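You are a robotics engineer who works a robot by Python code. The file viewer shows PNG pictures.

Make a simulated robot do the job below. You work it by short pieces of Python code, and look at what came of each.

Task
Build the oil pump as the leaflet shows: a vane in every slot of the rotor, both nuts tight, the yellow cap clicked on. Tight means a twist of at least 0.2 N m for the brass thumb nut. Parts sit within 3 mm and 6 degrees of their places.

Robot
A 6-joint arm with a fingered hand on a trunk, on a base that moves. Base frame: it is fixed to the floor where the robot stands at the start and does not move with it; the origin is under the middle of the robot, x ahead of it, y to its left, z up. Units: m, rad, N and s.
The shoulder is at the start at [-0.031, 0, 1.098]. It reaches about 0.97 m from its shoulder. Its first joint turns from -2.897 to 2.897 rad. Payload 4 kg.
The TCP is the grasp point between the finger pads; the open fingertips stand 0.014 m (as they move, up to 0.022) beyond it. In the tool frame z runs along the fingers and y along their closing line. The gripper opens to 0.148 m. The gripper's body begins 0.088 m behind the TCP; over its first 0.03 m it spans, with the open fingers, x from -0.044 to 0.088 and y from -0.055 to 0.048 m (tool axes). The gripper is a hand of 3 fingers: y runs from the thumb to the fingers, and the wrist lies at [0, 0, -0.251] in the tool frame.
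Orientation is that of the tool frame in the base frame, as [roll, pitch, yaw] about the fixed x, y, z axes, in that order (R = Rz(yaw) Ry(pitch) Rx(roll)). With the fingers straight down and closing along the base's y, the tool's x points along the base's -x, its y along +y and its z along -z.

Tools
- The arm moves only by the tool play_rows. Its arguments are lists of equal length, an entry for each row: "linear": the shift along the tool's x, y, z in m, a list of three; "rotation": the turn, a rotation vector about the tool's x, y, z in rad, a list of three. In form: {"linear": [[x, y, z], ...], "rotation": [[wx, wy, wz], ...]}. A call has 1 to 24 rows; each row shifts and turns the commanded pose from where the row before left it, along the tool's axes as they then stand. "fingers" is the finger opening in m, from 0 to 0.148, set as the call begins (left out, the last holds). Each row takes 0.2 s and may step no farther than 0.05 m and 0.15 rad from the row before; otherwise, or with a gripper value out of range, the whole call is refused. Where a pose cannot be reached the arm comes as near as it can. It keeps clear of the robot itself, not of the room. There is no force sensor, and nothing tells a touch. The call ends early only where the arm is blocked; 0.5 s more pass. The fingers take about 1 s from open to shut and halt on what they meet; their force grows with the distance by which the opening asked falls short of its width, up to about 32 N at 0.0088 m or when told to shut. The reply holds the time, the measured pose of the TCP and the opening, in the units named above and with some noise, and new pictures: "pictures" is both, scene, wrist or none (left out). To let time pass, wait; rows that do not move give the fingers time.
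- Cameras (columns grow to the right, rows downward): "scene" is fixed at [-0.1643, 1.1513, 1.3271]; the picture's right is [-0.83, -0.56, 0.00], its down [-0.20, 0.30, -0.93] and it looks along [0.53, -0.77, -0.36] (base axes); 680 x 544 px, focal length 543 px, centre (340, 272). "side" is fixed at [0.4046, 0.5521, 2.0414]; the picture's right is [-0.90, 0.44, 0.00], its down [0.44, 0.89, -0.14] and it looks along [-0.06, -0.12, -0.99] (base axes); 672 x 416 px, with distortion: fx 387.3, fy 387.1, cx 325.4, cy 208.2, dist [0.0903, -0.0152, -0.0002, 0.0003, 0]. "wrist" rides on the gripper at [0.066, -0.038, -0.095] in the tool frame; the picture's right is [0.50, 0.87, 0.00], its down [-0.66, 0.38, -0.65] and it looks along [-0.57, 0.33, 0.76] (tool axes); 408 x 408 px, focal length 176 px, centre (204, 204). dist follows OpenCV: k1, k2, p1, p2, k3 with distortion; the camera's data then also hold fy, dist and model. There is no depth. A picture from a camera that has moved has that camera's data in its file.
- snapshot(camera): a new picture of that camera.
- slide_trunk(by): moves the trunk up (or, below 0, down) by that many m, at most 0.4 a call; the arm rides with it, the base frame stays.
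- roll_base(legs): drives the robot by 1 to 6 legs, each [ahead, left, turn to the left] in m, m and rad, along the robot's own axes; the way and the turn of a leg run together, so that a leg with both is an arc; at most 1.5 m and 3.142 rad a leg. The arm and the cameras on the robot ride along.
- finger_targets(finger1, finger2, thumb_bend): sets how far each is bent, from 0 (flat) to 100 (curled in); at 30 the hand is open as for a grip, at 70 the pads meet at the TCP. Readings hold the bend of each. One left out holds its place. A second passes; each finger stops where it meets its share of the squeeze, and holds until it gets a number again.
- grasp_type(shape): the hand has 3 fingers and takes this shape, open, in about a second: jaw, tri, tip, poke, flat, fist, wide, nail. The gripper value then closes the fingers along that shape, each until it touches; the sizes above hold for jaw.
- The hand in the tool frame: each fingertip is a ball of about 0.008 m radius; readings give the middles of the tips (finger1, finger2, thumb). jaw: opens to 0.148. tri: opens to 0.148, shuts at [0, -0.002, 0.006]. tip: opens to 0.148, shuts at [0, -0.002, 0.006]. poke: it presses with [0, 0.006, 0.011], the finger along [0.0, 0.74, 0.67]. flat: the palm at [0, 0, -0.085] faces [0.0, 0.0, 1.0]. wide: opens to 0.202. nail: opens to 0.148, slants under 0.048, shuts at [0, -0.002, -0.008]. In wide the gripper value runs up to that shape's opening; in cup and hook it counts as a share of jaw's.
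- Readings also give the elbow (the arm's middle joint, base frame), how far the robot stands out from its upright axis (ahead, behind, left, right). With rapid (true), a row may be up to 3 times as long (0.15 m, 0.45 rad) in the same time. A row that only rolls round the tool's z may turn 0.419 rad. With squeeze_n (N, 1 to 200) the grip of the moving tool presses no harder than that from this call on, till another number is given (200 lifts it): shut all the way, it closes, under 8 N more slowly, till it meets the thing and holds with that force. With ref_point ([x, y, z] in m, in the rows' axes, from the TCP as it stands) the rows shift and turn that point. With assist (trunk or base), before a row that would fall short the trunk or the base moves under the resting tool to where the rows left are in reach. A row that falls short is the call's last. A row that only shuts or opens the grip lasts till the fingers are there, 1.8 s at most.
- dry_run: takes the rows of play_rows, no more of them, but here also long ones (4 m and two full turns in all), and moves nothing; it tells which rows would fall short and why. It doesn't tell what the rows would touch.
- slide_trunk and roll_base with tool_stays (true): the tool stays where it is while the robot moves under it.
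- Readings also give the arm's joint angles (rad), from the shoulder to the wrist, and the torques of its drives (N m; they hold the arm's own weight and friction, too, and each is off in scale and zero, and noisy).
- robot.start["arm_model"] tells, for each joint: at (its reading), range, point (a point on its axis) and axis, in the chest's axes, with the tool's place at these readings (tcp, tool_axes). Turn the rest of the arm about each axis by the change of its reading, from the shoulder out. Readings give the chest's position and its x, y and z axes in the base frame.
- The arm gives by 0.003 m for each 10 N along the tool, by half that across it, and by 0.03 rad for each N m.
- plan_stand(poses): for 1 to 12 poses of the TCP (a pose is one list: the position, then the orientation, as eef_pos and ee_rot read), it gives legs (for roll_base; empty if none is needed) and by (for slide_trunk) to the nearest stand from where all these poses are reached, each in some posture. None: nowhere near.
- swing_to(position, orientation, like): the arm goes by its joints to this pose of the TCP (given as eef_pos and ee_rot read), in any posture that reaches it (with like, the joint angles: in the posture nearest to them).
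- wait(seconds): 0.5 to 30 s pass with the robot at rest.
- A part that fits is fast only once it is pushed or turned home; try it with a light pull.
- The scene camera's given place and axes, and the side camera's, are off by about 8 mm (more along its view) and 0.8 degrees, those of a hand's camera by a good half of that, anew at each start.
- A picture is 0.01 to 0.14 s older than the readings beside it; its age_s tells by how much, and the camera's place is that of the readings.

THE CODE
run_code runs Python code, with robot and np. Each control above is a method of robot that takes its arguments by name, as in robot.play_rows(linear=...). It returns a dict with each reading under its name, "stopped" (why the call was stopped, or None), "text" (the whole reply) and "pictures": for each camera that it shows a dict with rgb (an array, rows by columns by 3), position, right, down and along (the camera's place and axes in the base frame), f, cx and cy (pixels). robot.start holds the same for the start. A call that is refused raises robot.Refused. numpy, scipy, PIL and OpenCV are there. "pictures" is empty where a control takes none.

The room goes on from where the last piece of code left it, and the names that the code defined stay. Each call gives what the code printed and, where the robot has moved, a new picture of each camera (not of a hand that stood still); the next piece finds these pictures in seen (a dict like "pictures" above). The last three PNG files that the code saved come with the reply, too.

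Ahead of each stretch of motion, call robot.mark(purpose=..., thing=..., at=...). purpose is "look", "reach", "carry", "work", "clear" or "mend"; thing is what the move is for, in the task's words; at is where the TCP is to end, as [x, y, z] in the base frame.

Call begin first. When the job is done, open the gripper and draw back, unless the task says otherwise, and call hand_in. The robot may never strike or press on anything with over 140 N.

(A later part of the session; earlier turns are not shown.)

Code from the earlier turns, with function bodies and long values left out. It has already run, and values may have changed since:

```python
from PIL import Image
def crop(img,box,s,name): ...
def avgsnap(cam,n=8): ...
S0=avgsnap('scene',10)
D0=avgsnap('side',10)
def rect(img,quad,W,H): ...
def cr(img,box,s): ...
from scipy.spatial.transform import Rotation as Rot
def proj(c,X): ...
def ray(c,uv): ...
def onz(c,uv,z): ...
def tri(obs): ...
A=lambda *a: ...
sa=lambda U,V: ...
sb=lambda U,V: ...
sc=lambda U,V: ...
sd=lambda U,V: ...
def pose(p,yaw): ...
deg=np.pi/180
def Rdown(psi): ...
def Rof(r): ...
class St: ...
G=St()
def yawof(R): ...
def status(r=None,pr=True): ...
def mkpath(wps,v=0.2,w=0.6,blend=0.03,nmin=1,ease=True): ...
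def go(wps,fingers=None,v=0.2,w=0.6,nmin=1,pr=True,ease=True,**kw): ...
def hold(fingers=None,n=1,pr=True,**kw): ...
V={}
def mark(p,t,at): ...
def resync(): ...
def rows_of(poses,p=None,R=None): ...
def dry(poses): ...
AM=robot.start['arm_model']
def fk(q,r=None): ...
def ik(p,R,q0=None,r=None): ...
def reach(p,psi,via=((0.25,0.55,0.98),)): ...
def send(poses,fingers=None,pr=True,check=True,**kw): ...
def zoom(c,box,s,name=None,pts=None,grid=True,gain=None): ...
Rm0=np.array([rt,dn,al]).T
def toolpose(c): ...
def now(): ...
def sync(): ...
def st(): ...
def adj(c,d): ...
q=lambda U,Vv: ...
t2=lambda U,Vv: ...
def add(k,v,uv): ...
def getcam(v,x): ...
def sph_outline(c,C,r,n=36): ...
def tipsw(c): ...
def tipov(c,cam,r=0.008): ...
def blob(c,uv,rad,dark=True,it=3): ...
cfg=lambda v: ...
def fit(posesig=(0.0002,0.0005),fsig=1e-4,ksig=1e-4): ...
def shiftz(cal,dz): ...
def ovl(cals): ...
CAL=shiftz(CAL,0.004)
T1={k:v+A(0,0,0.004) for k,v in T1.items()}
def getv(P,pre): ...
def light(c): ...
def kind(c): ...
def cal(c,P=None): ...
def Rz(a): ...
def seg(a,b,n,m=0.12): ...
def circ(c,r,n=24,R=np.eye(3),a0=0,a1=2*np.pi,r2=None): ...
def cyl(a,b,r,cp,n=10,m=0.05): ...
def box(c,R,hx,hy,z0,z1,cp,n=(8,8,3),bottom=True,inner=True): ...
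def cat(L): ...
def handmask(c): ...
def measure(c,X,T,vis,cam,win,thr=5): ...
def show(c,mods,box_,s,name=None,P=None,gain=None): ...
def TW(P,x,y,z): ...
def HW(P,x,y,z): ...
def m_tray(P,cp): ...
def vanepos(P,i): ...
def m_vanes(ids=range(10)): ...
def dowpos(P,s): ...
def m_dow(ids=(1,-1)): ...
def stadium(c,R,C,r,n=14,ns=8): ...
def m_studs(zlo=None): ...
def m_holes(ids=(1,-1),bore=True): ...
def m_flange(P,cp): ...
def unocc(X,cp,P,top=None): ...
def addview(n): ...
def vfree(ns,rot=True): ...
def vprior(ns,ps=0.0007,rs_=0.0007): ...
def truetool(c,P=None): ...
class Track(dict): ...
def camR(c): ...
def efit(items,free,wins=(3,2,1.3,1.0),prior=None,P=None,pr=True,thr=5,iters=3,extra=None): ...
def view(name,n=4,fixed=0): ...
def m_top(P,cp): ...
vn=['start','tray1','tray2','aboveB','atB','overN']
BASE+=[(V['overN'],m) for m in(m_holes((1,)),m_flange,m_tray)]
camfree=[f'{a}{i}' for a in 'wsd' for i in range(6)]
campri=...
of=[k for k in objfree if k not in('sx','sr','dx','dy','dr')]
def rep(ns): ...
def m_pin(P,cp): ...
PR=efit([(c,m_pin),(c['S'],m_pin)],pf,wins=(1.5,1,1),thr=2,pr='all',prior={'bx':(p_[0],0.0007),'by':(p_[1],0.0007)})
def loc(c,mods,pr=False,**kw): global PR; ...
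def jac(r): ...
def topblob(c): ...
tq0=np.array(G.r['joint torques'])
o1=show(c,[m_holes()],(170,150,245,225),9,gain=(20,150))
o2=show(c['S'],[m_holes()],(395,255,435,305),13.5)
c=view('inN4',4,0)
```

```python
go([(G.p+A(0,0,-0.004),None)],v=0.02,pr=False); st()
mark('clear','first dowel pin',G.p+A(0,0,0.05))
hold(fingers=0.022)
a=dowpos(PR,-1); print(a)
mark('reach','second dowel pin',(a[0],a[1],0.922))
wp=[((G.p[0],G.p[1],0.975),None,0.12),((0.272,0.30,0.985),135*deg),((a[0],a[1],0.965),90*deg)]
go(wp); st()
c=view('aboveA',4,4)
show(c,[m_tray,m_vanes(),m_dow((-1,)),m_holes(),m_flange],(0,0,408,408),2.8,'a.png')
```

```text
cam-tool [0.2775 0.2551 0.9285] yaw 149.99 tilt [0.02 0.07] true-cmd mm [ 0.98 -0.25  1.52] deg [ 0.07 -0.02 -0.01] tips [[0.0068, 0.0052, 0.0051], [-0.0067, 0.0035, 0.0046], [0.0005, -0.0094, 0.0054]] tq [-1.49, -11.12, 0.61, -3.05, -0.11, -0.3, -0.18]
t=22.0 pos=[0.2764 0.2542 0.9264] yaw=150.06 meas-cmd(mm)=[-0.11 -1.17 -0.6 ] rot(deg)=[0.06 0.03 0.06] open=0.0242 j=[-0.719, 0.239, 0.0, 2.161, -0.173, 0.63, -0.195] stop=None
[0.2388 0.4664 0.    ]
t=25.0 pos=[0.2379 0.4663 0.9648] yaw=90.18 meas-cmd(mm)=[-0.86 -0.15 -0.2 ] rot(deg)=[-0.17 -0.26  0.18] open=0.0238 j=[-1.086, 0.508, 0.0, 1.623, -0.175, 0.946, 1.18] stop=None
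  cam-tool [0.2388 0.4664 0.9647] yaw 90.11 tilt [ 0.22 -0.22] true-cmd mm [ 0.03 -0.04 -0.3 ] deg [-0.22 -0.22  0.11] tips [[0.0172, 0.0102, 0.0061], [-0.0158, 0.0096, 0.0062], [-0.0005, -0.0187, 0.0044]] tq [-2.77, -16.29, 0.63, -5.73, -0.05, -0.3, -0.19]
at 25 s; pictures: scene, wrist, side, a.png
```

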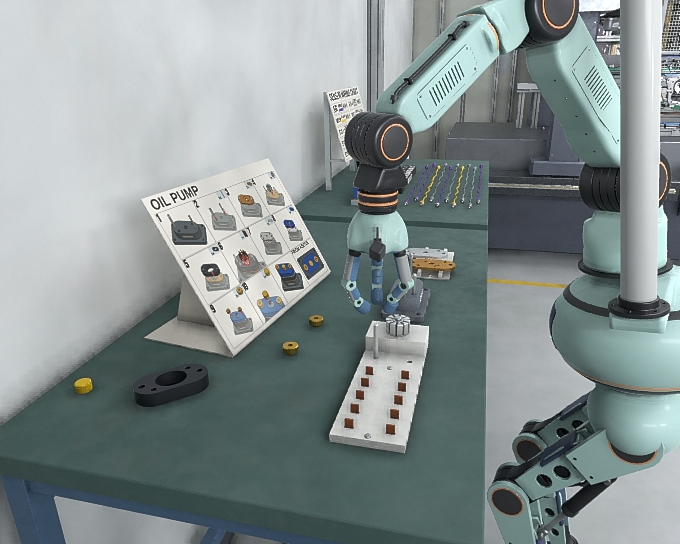

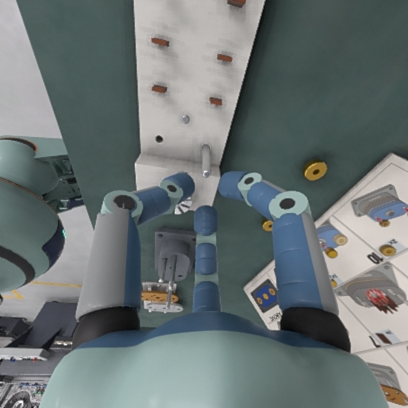

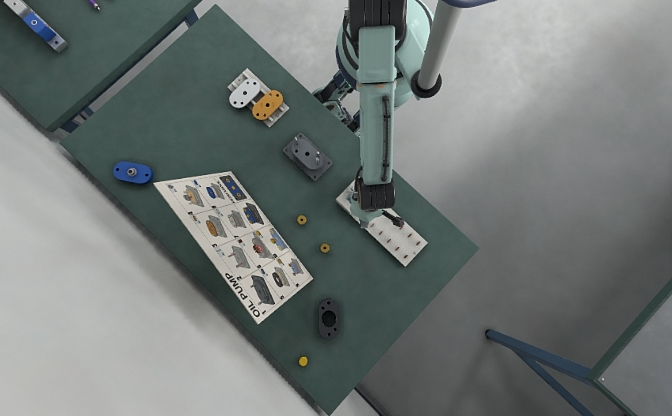

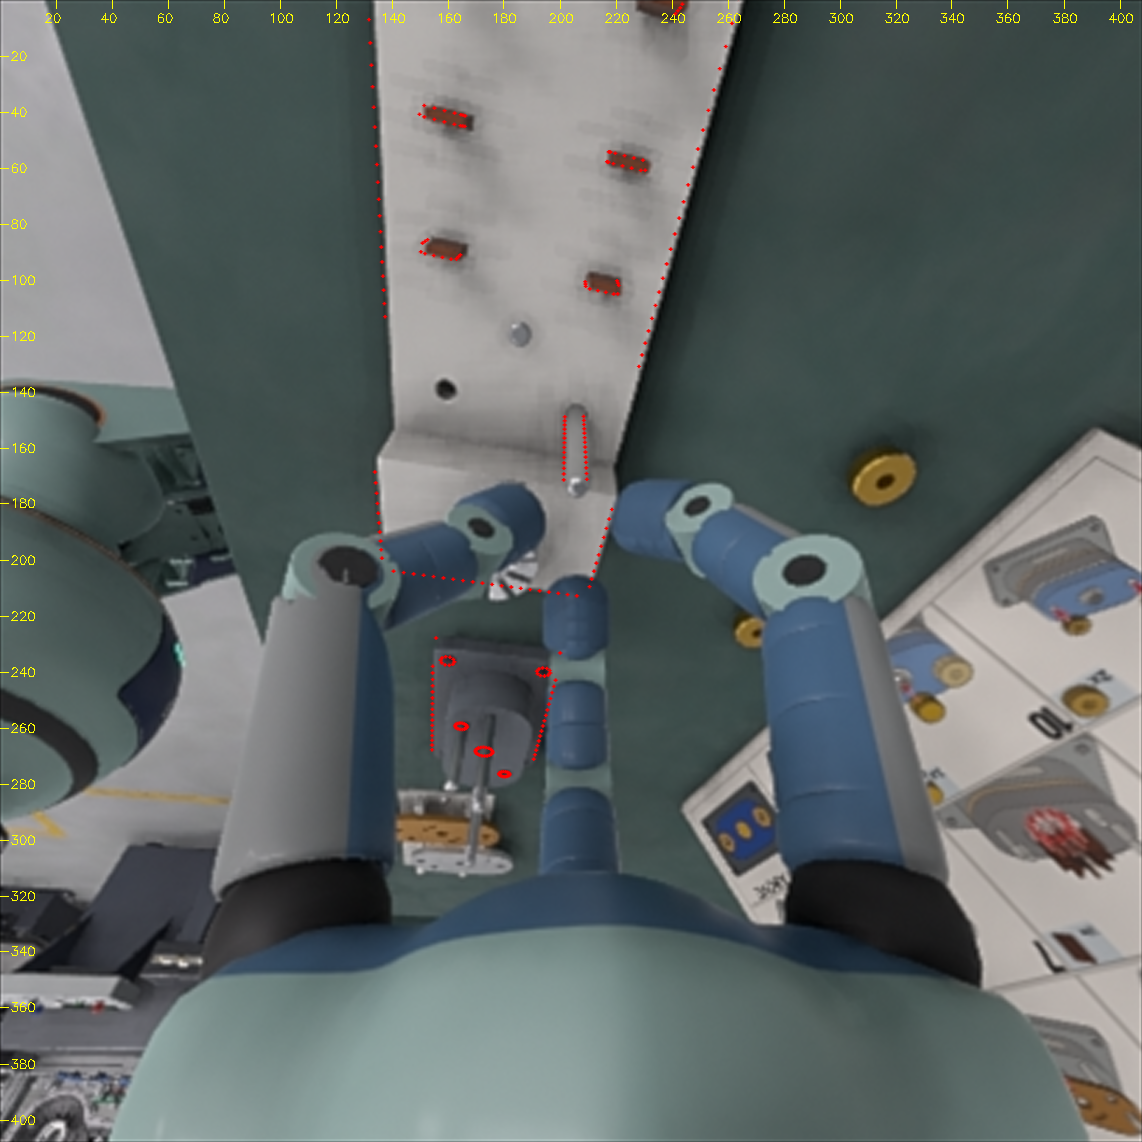

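```python
vn+=['overN2','aboveA']
BASE+=[(V['overN2'],m) for m in(m_flange,m_tray)]+[(V['aboveA'],m) for m in(m_tray,m_vanes(),m_flange,m_holes((-1,),False))]
campri.update({f'w{i}':(CAL[i],0.001) for i in range(3)})
def zfix(P): return [((Rm0@getv(P,'w')[:3])[2]-(Rm0@CAL[:3])[2])/0.0001]
def recal(of_=None):
    global PR
    PR=efit(BASE,(of_ or of)+vfree(vn)+camfree,prior={**vprior(vn,0.0005,0.0005),**campri},wins=(2,1.2,1.0),extra=zfix,iters=2); rep(vn)
recal()
PR=efit([(V[n],m_dow((-1,))) for n in('aboveA','atB','aboveB')],['dx','dy'],wins=(1.5,1))
a=dowpos(PR,-1); print(a)
zoom(V['aboveA'],(300,180,408,390),5,'b.png')
```

```text
tx=0.24060(0.45) ty=0.37858(0.45) tyaw=1.90885(0.90) tz=0.86293(0.33) tL=0.29096(0.30) tW=0.05024(0.06) bz=0.88881(0.31) z0=0.85055(0.33) vx0=0.13456(0.17) vp=0.03408(0.04) vy=0.02805(0.04) vw=0.00560(0.03) vt=0.00129(0.03) vz=0.87568(0.31) hx=0.30309(0.50) hy=0.23065(0.50) hyaw=1.90823(1.34) hz=0.89020(0.35) hf=0.86303(0.36) hdx=0.03007(0.11) hdy=0.01721(0.09) hdr=0.00394(0.06) hbr=0.00602(0.07) fx=0.07197(0.14) fy=0.04161(0.14) box=0.06208(0.11) boy=0.03198(0.09) bor=0.00455(0.05) w0=-0.00227(0.41) w1=-0.00238(0.33) w2=-0.01507(0.29) w3=0.00158(0.75) w4=0.00092(0.71) w5=0.00160(0.73) s0=-0.00583(0.97) s1=0.00293(0.74) s2=0.00783(1.01) s3=-0.00168(0.75) s4=0.00191(0.94) s5=0.01748(1.23) d0=0.00002(2.73) d1=-0.00019(2.77) d2=-0.00704(1.23) d3=0.00316(2.28) d4=0.00221(2.26) d5=0.00467(1.03)
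rms [(49, 0.25), (45, 0.23), (99, 0.2), (62, 0.25), (101, 0.17), (82, 0.17), (103, 0.11), (99, 0.13), (78, 0.21), (73, 0.12), (134, 0.28), (110, 0.16), (50, 0.36), (40, 0.23), (133, 0.17), (52, 0.16), (67, 0.3), (39, 0.19), (14, 0.26), (52, 0.25), (18, 0.38), (17, 0.3), (36, 0.11), (46, 0.23), (25, 0.09), (39, 0.23), (23, 0.08), (54, 0.15), (54, 0.58), (36, 0.16), (16, 0.21)]
start [-0.0599  0.6886  0.9886] cam [ 0.53  0.27 -0.25] eef [ 0.13 -0.75 -1.56] cmd  tilt [-0.01  0.02] yaw 179.97
tray1 [0.0113 0.6199 0.9849] cam [-0.66 -0.17  0.35] eef [-0.17  1.92 -0.97] cmd  tilt [ 0.31 -0.1 ] yaw 173.26
tray2 [0.1409 0.5385 0.9746] cam [ 0.33 -0.04  0.64] eef [-0.12 -0.53 -0.01] cmd  tilt [-0.31  0.09] yaw 161.91
aboveB [0.1861 0.4447 0.9684] cam [ 0.48  0.24 -0.09] eef [ 0.56  1.13 -0.58] cmd [ 0.46  0.43 -0.38] tilt [-0.09  0.08] yaw 150.0
atB [0.1859 0.4467 0.922 ] cam [-0.74 -0.36  0.29] eef [0.1  1.27 0.47] cmd [ 0.88  0.88 -1.03] tilt [-0.04  0.04] yaw 150.05
overN [0.2765 0.252  0.9785] cam [-0.18  0.86  0.15] eef [-1.69  0.62 -0.13] cmd [ 0.06  1.23 -0.53] tilt [-0.09  0.1 ] yaw 150.09
overN2 [0.2771 0.2547 0.9589] cam [ 0.   -0.81 -0.45] eef [ 0.16  0.83 -1.82] cmd [-0.44  0.89 -0.42] tilt [0.05 0.04] yaw 150.01
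aboveA [0.2386 0.4664 0.9653] cam [ 0.24  0.03 -0.58] eef [-0.66 -0.08 -0.48] cmd [ 0.21  0.07 -0.28] tilt [ 0.22 -0.23] yaw 90.15
dx=0.08263(0.07) dy=0.02761(0.09)
rms [(27, 0.33), (20, 0.27), (26, 0.39)]
[0.2392 0.4657 0.    ]
at 25 s; pictures: b.png
```

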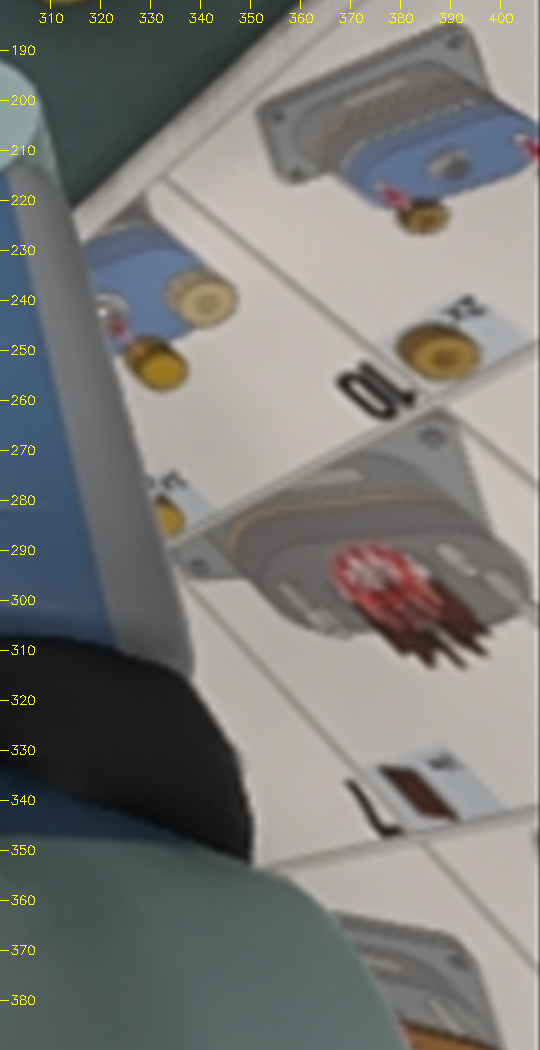

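```python
go([((a[0]+0.0003,a[1]+0.0003,0.921),90*deg)],v=0.08); st()
c=view('atA',3,0); loc(c,[m_tray,m_vanes(),m_flange])
hold(fingers=0.0,squeeze_n=20); st()
hf=HW(PR,-PR['hdx'],-PR['hdy'],PR['hz']); print(hf)
mark('carry','second dowel pin',(hf[0],hf[1],0.93))
wp=[((G.p[0],G.p[1],0.95),None,0.08),((G.p[0]+0.008,G.p[1]-0.003,0.99),None),((0.29,0.40,1.0),None),((0.33,0.27,0.99),None),((hf[0],hf[1]+0.004,0.98),None,0.12),((hf[0],hf[1]+0.0005,0.972),None,0.05)]
go(wp); st()
c=view('overF',6,4); p_,R_=loc(c,[m_flange,m_holes((-1,))])
PR.update(ax=p_[0],ay=p_[1],az=p_[2]-0.066,bx=p_[0],by=p_[1],bz_=p_[2]+0.002)
o1=show(c,[m_holes(),m_pin,m_flange],(160,120,250,215),9,gain=(20,150))
o2=show(c['S'],[m_holes(),m_pin],(390,240,415,290),17.1)
Image.fromarray(np.hstack([o1,o2])).save('a.png')
```

```text
t=26.3 pos=[0.2392 0.4662 0.9215] yaw=90.30 meas-cmd(mm)=[-0.34  0.21  0.5 ] rot(deg)=[-0.11 -0.26  0.3 ] open=0.0238 j=[-1.072, 0.571, 0.0, 1.655, -0.187, 0.85, 1.187] stop=None
  cam-tool [0.2384 0.466  0.9217] yaw 90.23 tilt [ 0.26 -0.11] true-cmd mm [-1.15 -0.02  0.7 ] deg [-0.11 -0.26  0.23] tips [[0.0172, 0.0102, 0.0061], [-0.0158, 0.0096, 0.0062], [-0.0005, -0.0187, 0.0044]] tq [-2.96, -17.92, 0.61, -4.62, -0.19, -0.34, -0.12]
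atA [0.2395 0.4664 0.9215] cam [-1.14 -0.39  0.18] eef [-0.33 -0.16 -0.02] cmd [ 0.01 -0.37 -0.52] tilt [ 0.26 -0.11] yaw 90.27
t=27.6 pos=[0.2392 0.4663 0.9218] yaw=90.30 meas-cmd(mm)=[-0.34  0.31  0.8 ] rot(deg)=[-0.11 -0.26  0.3 ] open=0.0049 j=[-1.072, 0.571, 0.0, 1.655, -0.187, 0.85, 1.187] stop=None
  cam-tool [0.2382 0.4661 0.922 ] yaw 90.24 tilt [ 0.27 -0.07] true-cmd mm [-1.33  0.14  0.96] deg [-0.07 -0.27  0.24] tips [[0.0064, 0.0042, 0.0053], [-0.0086, 0.0046, 0.005], [-0.0007, -0.0093, 0.0049]] tq [-2.86, -17.08, 0.65, -4.85, -0.15, -0.33, -0.15]
[0.3293 0.208  0.8902]
t=30.7 pos=[0.3282 0.2107 0.9726] yaw=90.30 meas-cmd(mm)=[-1.09  2.22  0.6 ] rot(deg)=[-0.11 -0.26  0.3 ] open=0.0055 j=[-0.56, 0.169, 0.0, 2.07, -0.122, 0.773, 0.637] stop=None
  cam-tool [0.329  0.2094 0.9725] yaw 90.25 tilt [ 0.15 -0.07] true-cmd mm [-0.25  0.97  0.48] deg [-0.07 -0.15  0.25] tips [[0.0064, 0.0042, 0.0053], [-0.0086, 0.0046, 0.005], [-0.0007, -0.0093, 0.0049]] tq [-1.34, -11.28, 0.77, -4.95, -0.21, -0.17, -0.14]
overF [0.3298 0.2089 0.9725] cam [-0.74  0.56 -0.03] eef [-1.57  1.81  0.09] cmd [-0.49 -0.41 -0.51] tilt [ 0.15 -0.07] yaw 90.24
at 31 s; pictures: scene, wrist, side, a.png
```

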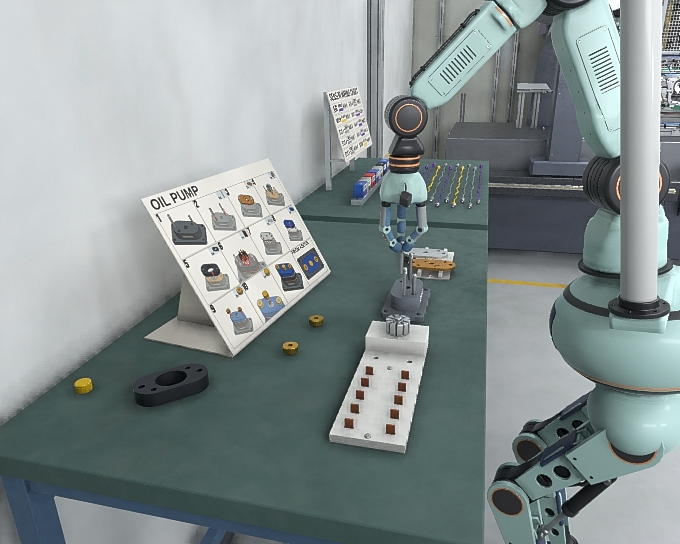

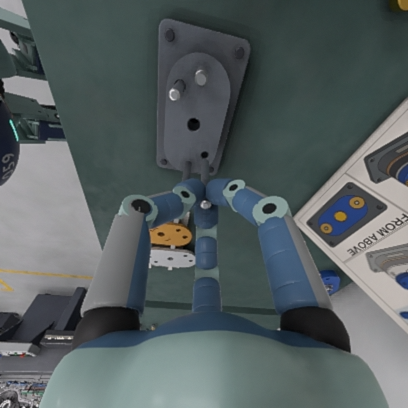

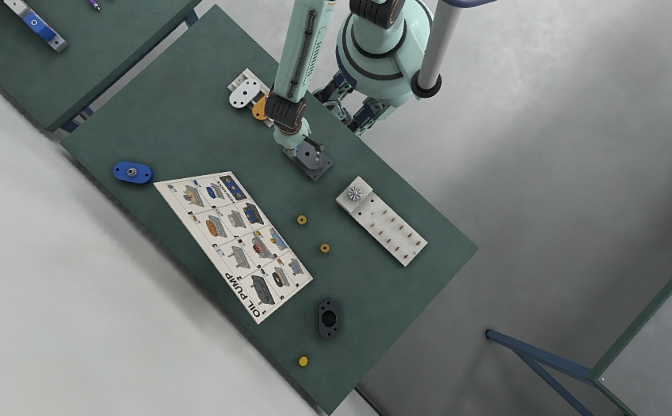

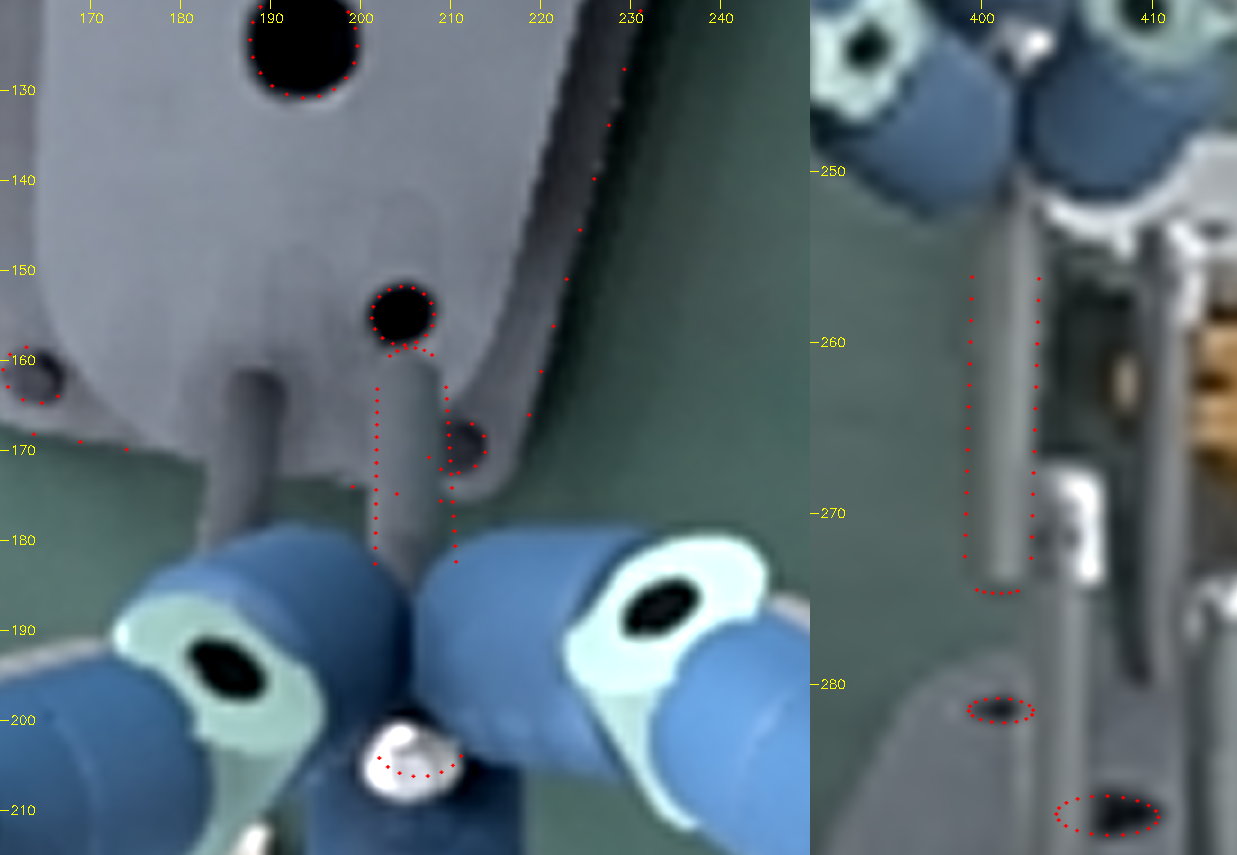

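```python
go([(G.p+A(-0.0002,-0.0001,-0.0138),None)],v=0.04); st()
c=view('overF2',6,4); p_,R_=loc(c,[m_flange,m_holes(())])
PR.update(ax=p_[0]-0.0003,ay=p_[1]-0.0007,az=p_[2]-0.066,bx=p_[0]-0.0003,by=p_[1]-0.0007,bz_=p_[2]+0.002)
print(PR['ax'],PR['ay'],PR['az'],hf)
o1=zoom(c,(190,147,220,177),20,gain=(10,130))
o2=show(c['S'],[m_holes(),m_pin],(390,260,415,290),20)
Image.fromarray(np.hstack([o1,o2])).save('a.png')
```

```text
t=31.5 pos=[0.3302 0.21   0.959 ] yaw=90.30 meas-cmd(mm)=[1.11 1.62 0.8 ] rot(deg)=[-0.11 -0.26  0.3 ] open=0.0055 j=[-0.557, 0.195, 0.0, 2.08, -0.127, 0.737, 0.641] stop=None
  cam-tool [0.3305 0.2097 0.958 ] yaw 90.31 tilt [ 0.16 -0.06] true-cmd mm [ 1.43  1.33 -0.23] deg [-0.06 -0.15  0.31] tips [[0.0064, 0.0042, 0.0053], [-0.0086, 0.0046, 0.005], [-0.0007, -0.0093, 0.0049]] tq [-1.13, -11.96, 0.67, -4.53, -0.17, -0.36, -0.14]
overF2 [0.3302 0.209  0.9584] cam [ 0.32  0.68 -0.45] eef [0.   0.97 0.57] cmd [-1.11 -0.65 -0.23] tilt [ 0.15 -0.07] yaw 90.3
0.3298984179499998 0.2083274539367441 0.8924274958083631 [0.3293 0.208  0.8902]
at 31 s; pictures: scene, wrist, side, a.png
```

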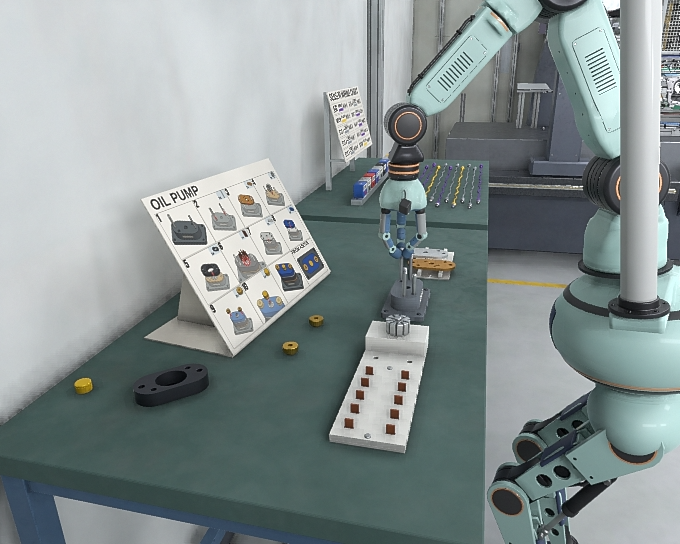

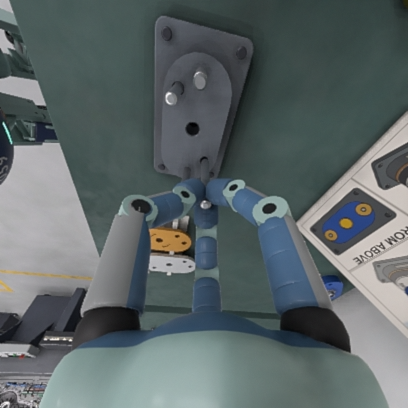

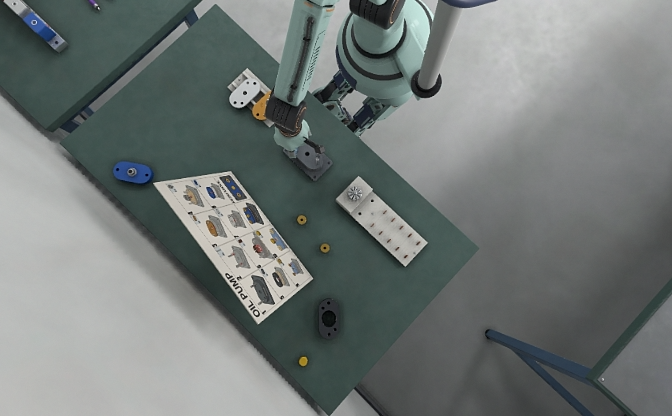

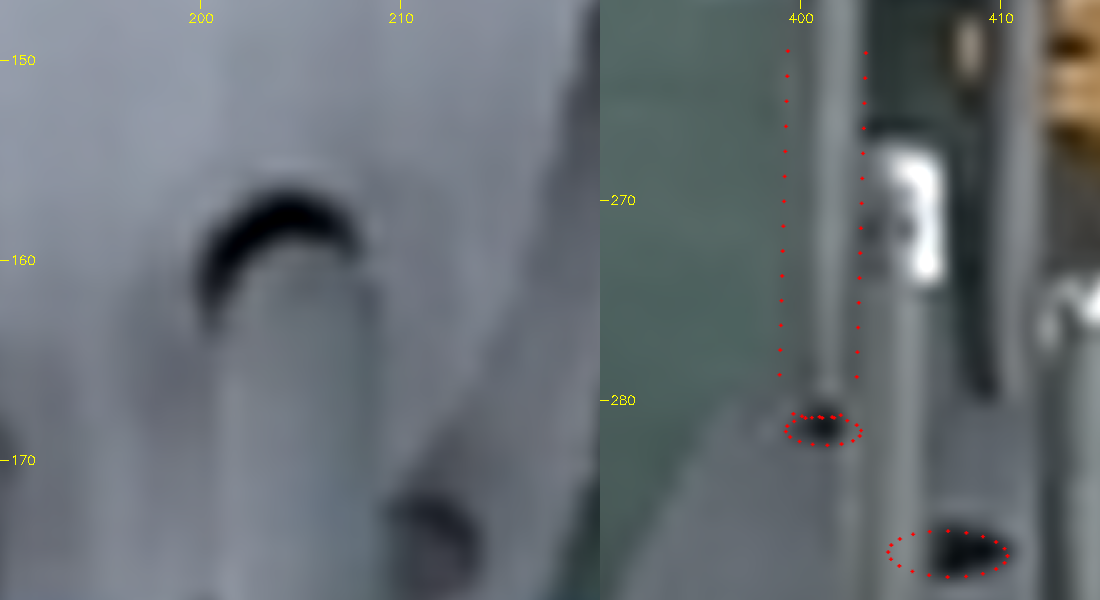

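```python
mark('work','second dowel pin',(hf[0],hf[1],0.928))
q0=G.p+A(-0.0007,-0.0004,0)
go([(q0+A(0,0,-0.0008),None,0.006),(q0+A(0,0,-0.004),None,0.02),(q0+A(0,0,-0.011),None,0.03)],pr=False); e=st()
if G.r['joint torques'][1]<-10.5 and e[2]<2.5:
    go([(q0+A(0,0,-0.028),None,0.04),(q0+A(0,0,-0.0335),None,0.02)],pr=False); st()
c=view('inF',4,3); p_,R_=loc(c,[m_flange,m_holes(())]); print(topblob(V['overF2']),topblob(c))
o1=show(c,[m_holes()],(160,130,245,225),8,gain=(20,150))
o2=show(c['S'],[m_holes()],(385,250,425,300),15.2)
Image.fromarray(np.hstack([o1,o2])).save('a.png')
```

```text
cam-tool [0.3289 0.2082 0.9474] yaw 90.30 tilt [ 0.18 -0.02] true-cmd mm [0.56 0.19 0.24] deg [-0.02 -0.18  0.3 ] tips [[0.0064, 0.0042, 0.0053], [-0.0078, 0.0033, 0.005], [-0.0007, -0.0093, 0.0049]] tq [-1.06, -11.62, 0.62, -4.12, -0.21, -0.3, -0.13]
  cam-tool [0.3294 0.2081 0.9272] yaw 90.25 tilt [ 0.24 -0.03] true-cmd mm [1.   0.15 2.49] deg [-0.03 -0.24  0.25] tips [[0.0064, 0.0042, 0.0053], [-0.0078, 0.0033, 0.005], [-0.0007, -0.0093, 0.0049]] tq [-1.08, -9.8, 0.48, -2.32, -0.23, -0.27, -0.13]
inF [0.3295 0.2083 0.9278] cam [-0.09 -0.15 -0.6 ] eef [-0.88  1.63  0.91] cmd [-1.09 -0.3  -3.09] tilt [ 0.24 -0.02] yaw 90.24
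[202.93 204.62] [202.81 204.56]
at 34 s; pictures: scene, wrist, side, a.png
```

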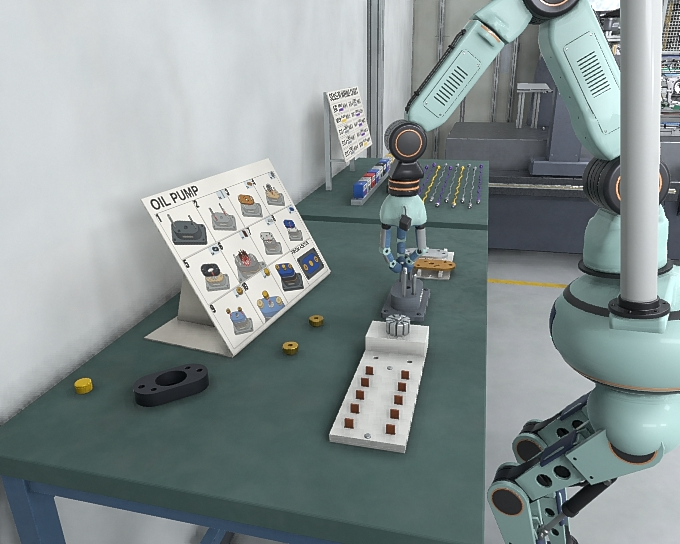

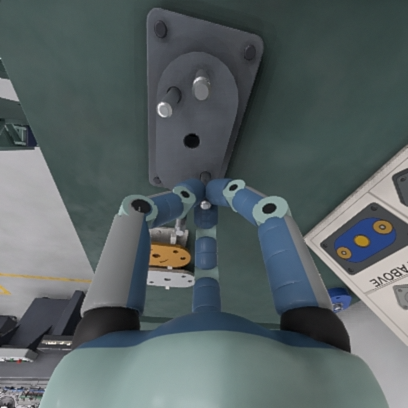

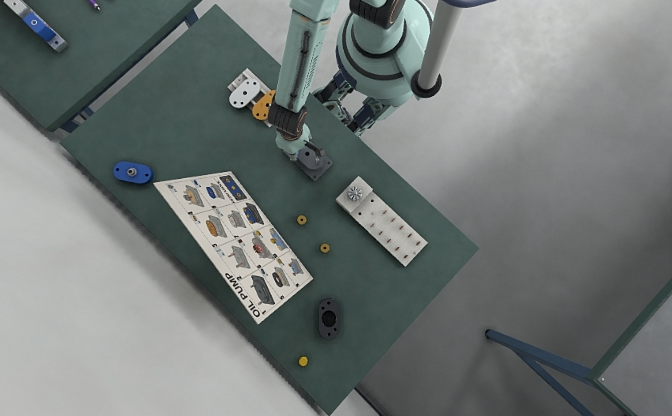

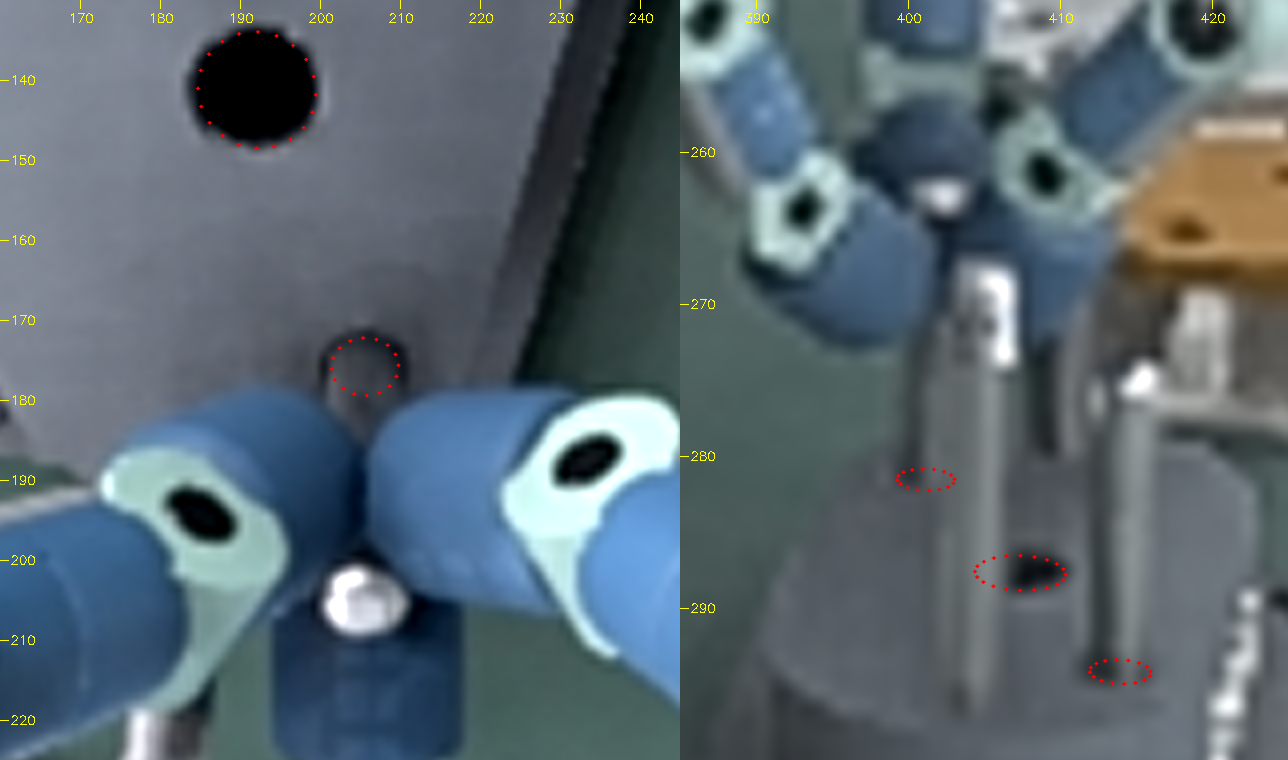

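```python
def PW(P,n,x,y,z=0): return A(P[n+'x'],P[n+'y'],P[n+'z'])+Rpl(P,n)@A(x,y,z)
def Rpl(P,n): return Rot.from_rotvec([P.get(n+'rx',0.0),P.get(n+'ry',0.0),0]).as_matrix()@Rz(P[n+'a'])
def m_plate(n,holes=(0,1,2,3,4),outline=True):
    def m(P,cp):
        R=Rpl(P,n);c=PW(P,n,0,0);o=[]
        if outline:
            for X,T in stadium(c,R,P[n+'C'],P[n+'R']):
                nrm=np.cross(T,R[:,2]);nrm*=np.sign(((X-c)*nrm).sum(1))[:,None];front=((cp-X)*nrm).sum(1)>0
                o.append((X,T,~front)); o.append((X-R[:,2]*P[n+'t'],T,front))
        H=[(0,0,P[n+'r0']),(0.044,0,P[n+'r1']),(-0.044,0,P[n+'r1']),(P['hdx'],P['hdy'],P[n+'r2']),(-P['hdx'],-P['hdy'],P[n+'r2'])]
        for i in holes:
            x,y,r=H[i]; o.append(circ(c+R@A(x,y,0),r,14 if r<0.01 else 36,R,r2=P.get(n+'r0b',r) if i==0 else r))
        return o
    return m
for n,k in(('B','bronze'),('T','steel')):
    e=T1[k+'_c']-T1[k+'_h']
    PR.update({n+'x':T1[k+'_c'][0],n+'y':T1[k+'_c'][1],n+'z':0.871,n+'a':np.arctan2(e[1],e[0]),n+'C':0.027,n+'R':0.030,n+'t':0.005,n+'r0':0.006,n+'r1':0.004,n+'r2':0.0045})
pl=lambda n:[n+k for k in 'x y z a C R t r0 r1 r2'.split()]
for n in 'BT':
    PR=efit([(c_,m_plate(n)) for c_ in (D0,S0,V['overN'],V['overN2'],V['inF'],V['overF'])],pl(n),wins=(2.5,1.5,1,1))
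o1=show(V['overN'],[m_plate('B'),m_plate('T')],(0,135,115,245),6)
o2=show(V['inF'],[m_plate('B'),m_plate('T')],(140,215,205,295),8.25)
Image.fromarray(np.hstack([o1,o2])).save('a.png')
o1=show(D0,[m_plate('B'),m_plate('T')],(220,62,295,132),9)
o2=show(S0,[m_plate('B'),m_plate('T')],(398,235,462,298),10)
Image.fromarray(np.hstack([o1,o2])).save('b.png')
```

```text
Bx=0.34317(0.08) By=0.02668(0.13) Bz=0.87060(0.11) Ba=0.34011(1.71) BC=0.02592(0.19) BR=0.03000(0.15) Bt=0.00503(0.18) Br0=0.00590(0.08) Br1=0.00417(0.07) Br2=0.00373(0.06)
rms [(114, 0.34), (113, 0.48), (100, 0.35), (103, 0.29), (65, 0.24), (64, 0.24)]
Tx=0.39047(0.09) Ty=-0.04031(0.14) Tz=0.87043(0.10) Ta=0.34290(2.26) TC=0.02642(0.26) TR=0.02981(0.20) Tt=0.00585(0.16) Tr0=0.00591(0.10) Tr1=0.00409(0.09) Tr2=0.00381(0.08)
rms [(113, 0.33), (107, 0.47), (84, 0.23), (69, 0.25), (83, 0.2), (88, 0.32)]
at 34 s; pictures: a.png, b.png
```

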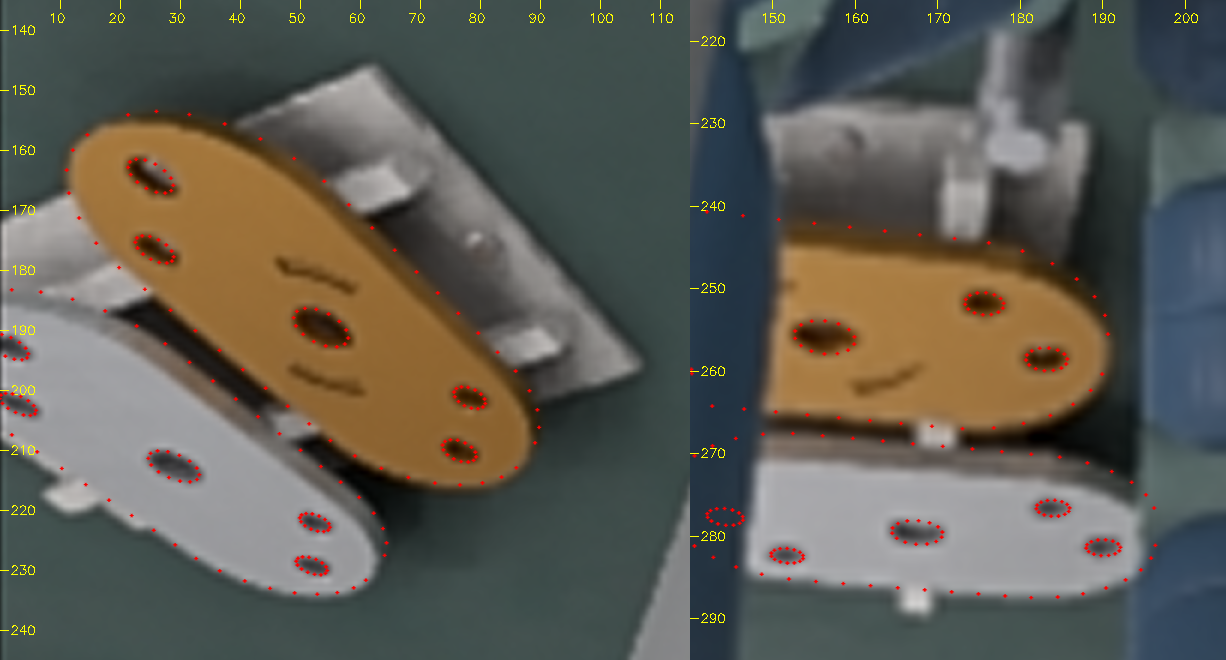

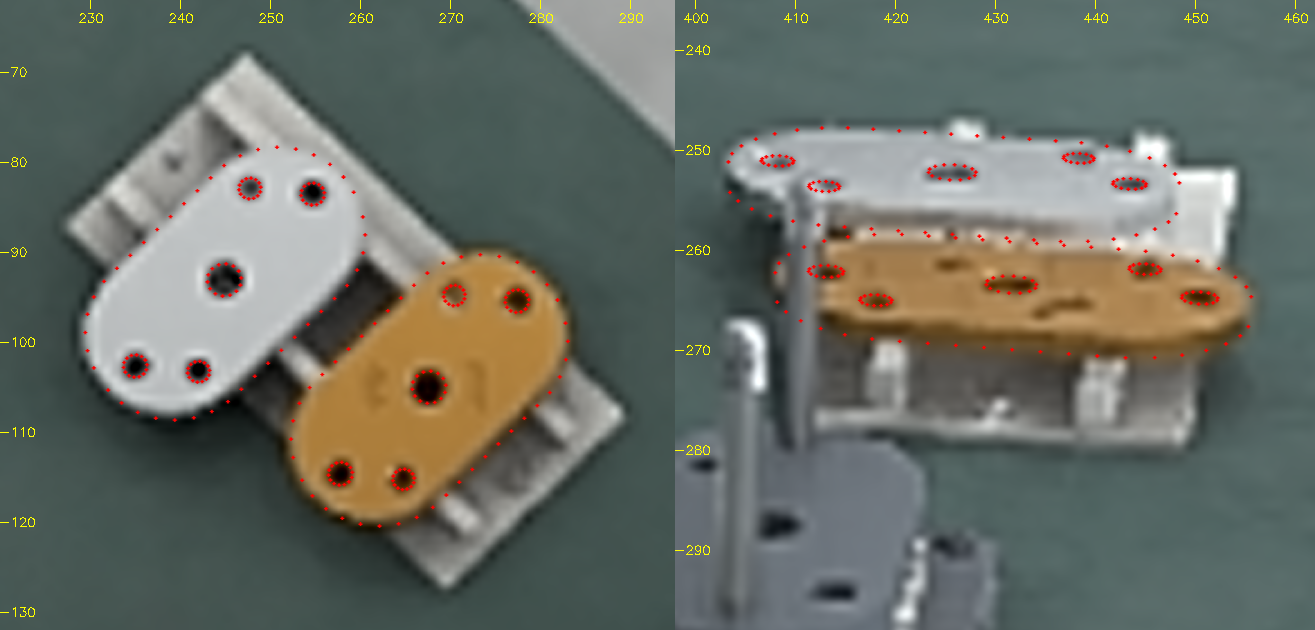

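```python
mark('clear','second dowel pin',G.p+A(0,0,0.05))
go([(G.p+A(0,0,0.0025),None)],fingers=0.022,nmin=3,pr=False)
go([((G.p[0]+0.002,G.p[1],0.975),None)],v=0.12,pr=False)
psi=PR['Ba']; gB=PW(PR,'B',0,-0.01035); print(gB)
mark('reach','bronze port plate',(gB[0],gB[1],0.873))
go([((0.345,0.13,0.975),65*deg),((gB[0],gB[1]+0.005,0.94),psi+5*deg),((gB[0],gB[1],0.905),psi,0.1)],fingers=0.091); st()
c=view('aboveBr',4,3)
show(c,[m_plate('B'),m_plate('T'),m_flange,m_holes(())],(0,0,408,408),2.8,'a.png')
```

```text
[0.3466 0.0169 0.8706]
t=39.6 pos=[0.3482 0.0179 0.9046] yaw=19.71 meas-cmd(mm)=[ 1.58  0.98 -0.4 ] rot(deg)=[-0.07  0.28  0.22] open=0.09 j=[-0.051, 0.213, 0.0, 2.239, -0.017, 0.536, 1.292] stop=None
  cam-tool [0.3477 0.0179 0.9058] yaw 19.78 tilt [-0.02 -0.18] true-cmd mm [1.1  0.98 0.8 ] deg [-0.18  0.02  0.3 ] tips [[0.0454, 0.0262, 0.0058], [-0.0465, 0.0273, 0.0058], [-0.0002, -0.0534, 0.0062]] tq [-0.47, -11.0, 0.54, -3.1, -0.23, -0.31, -0.2]
at 40 s; pictures: scene, wrist, side, a.png
```

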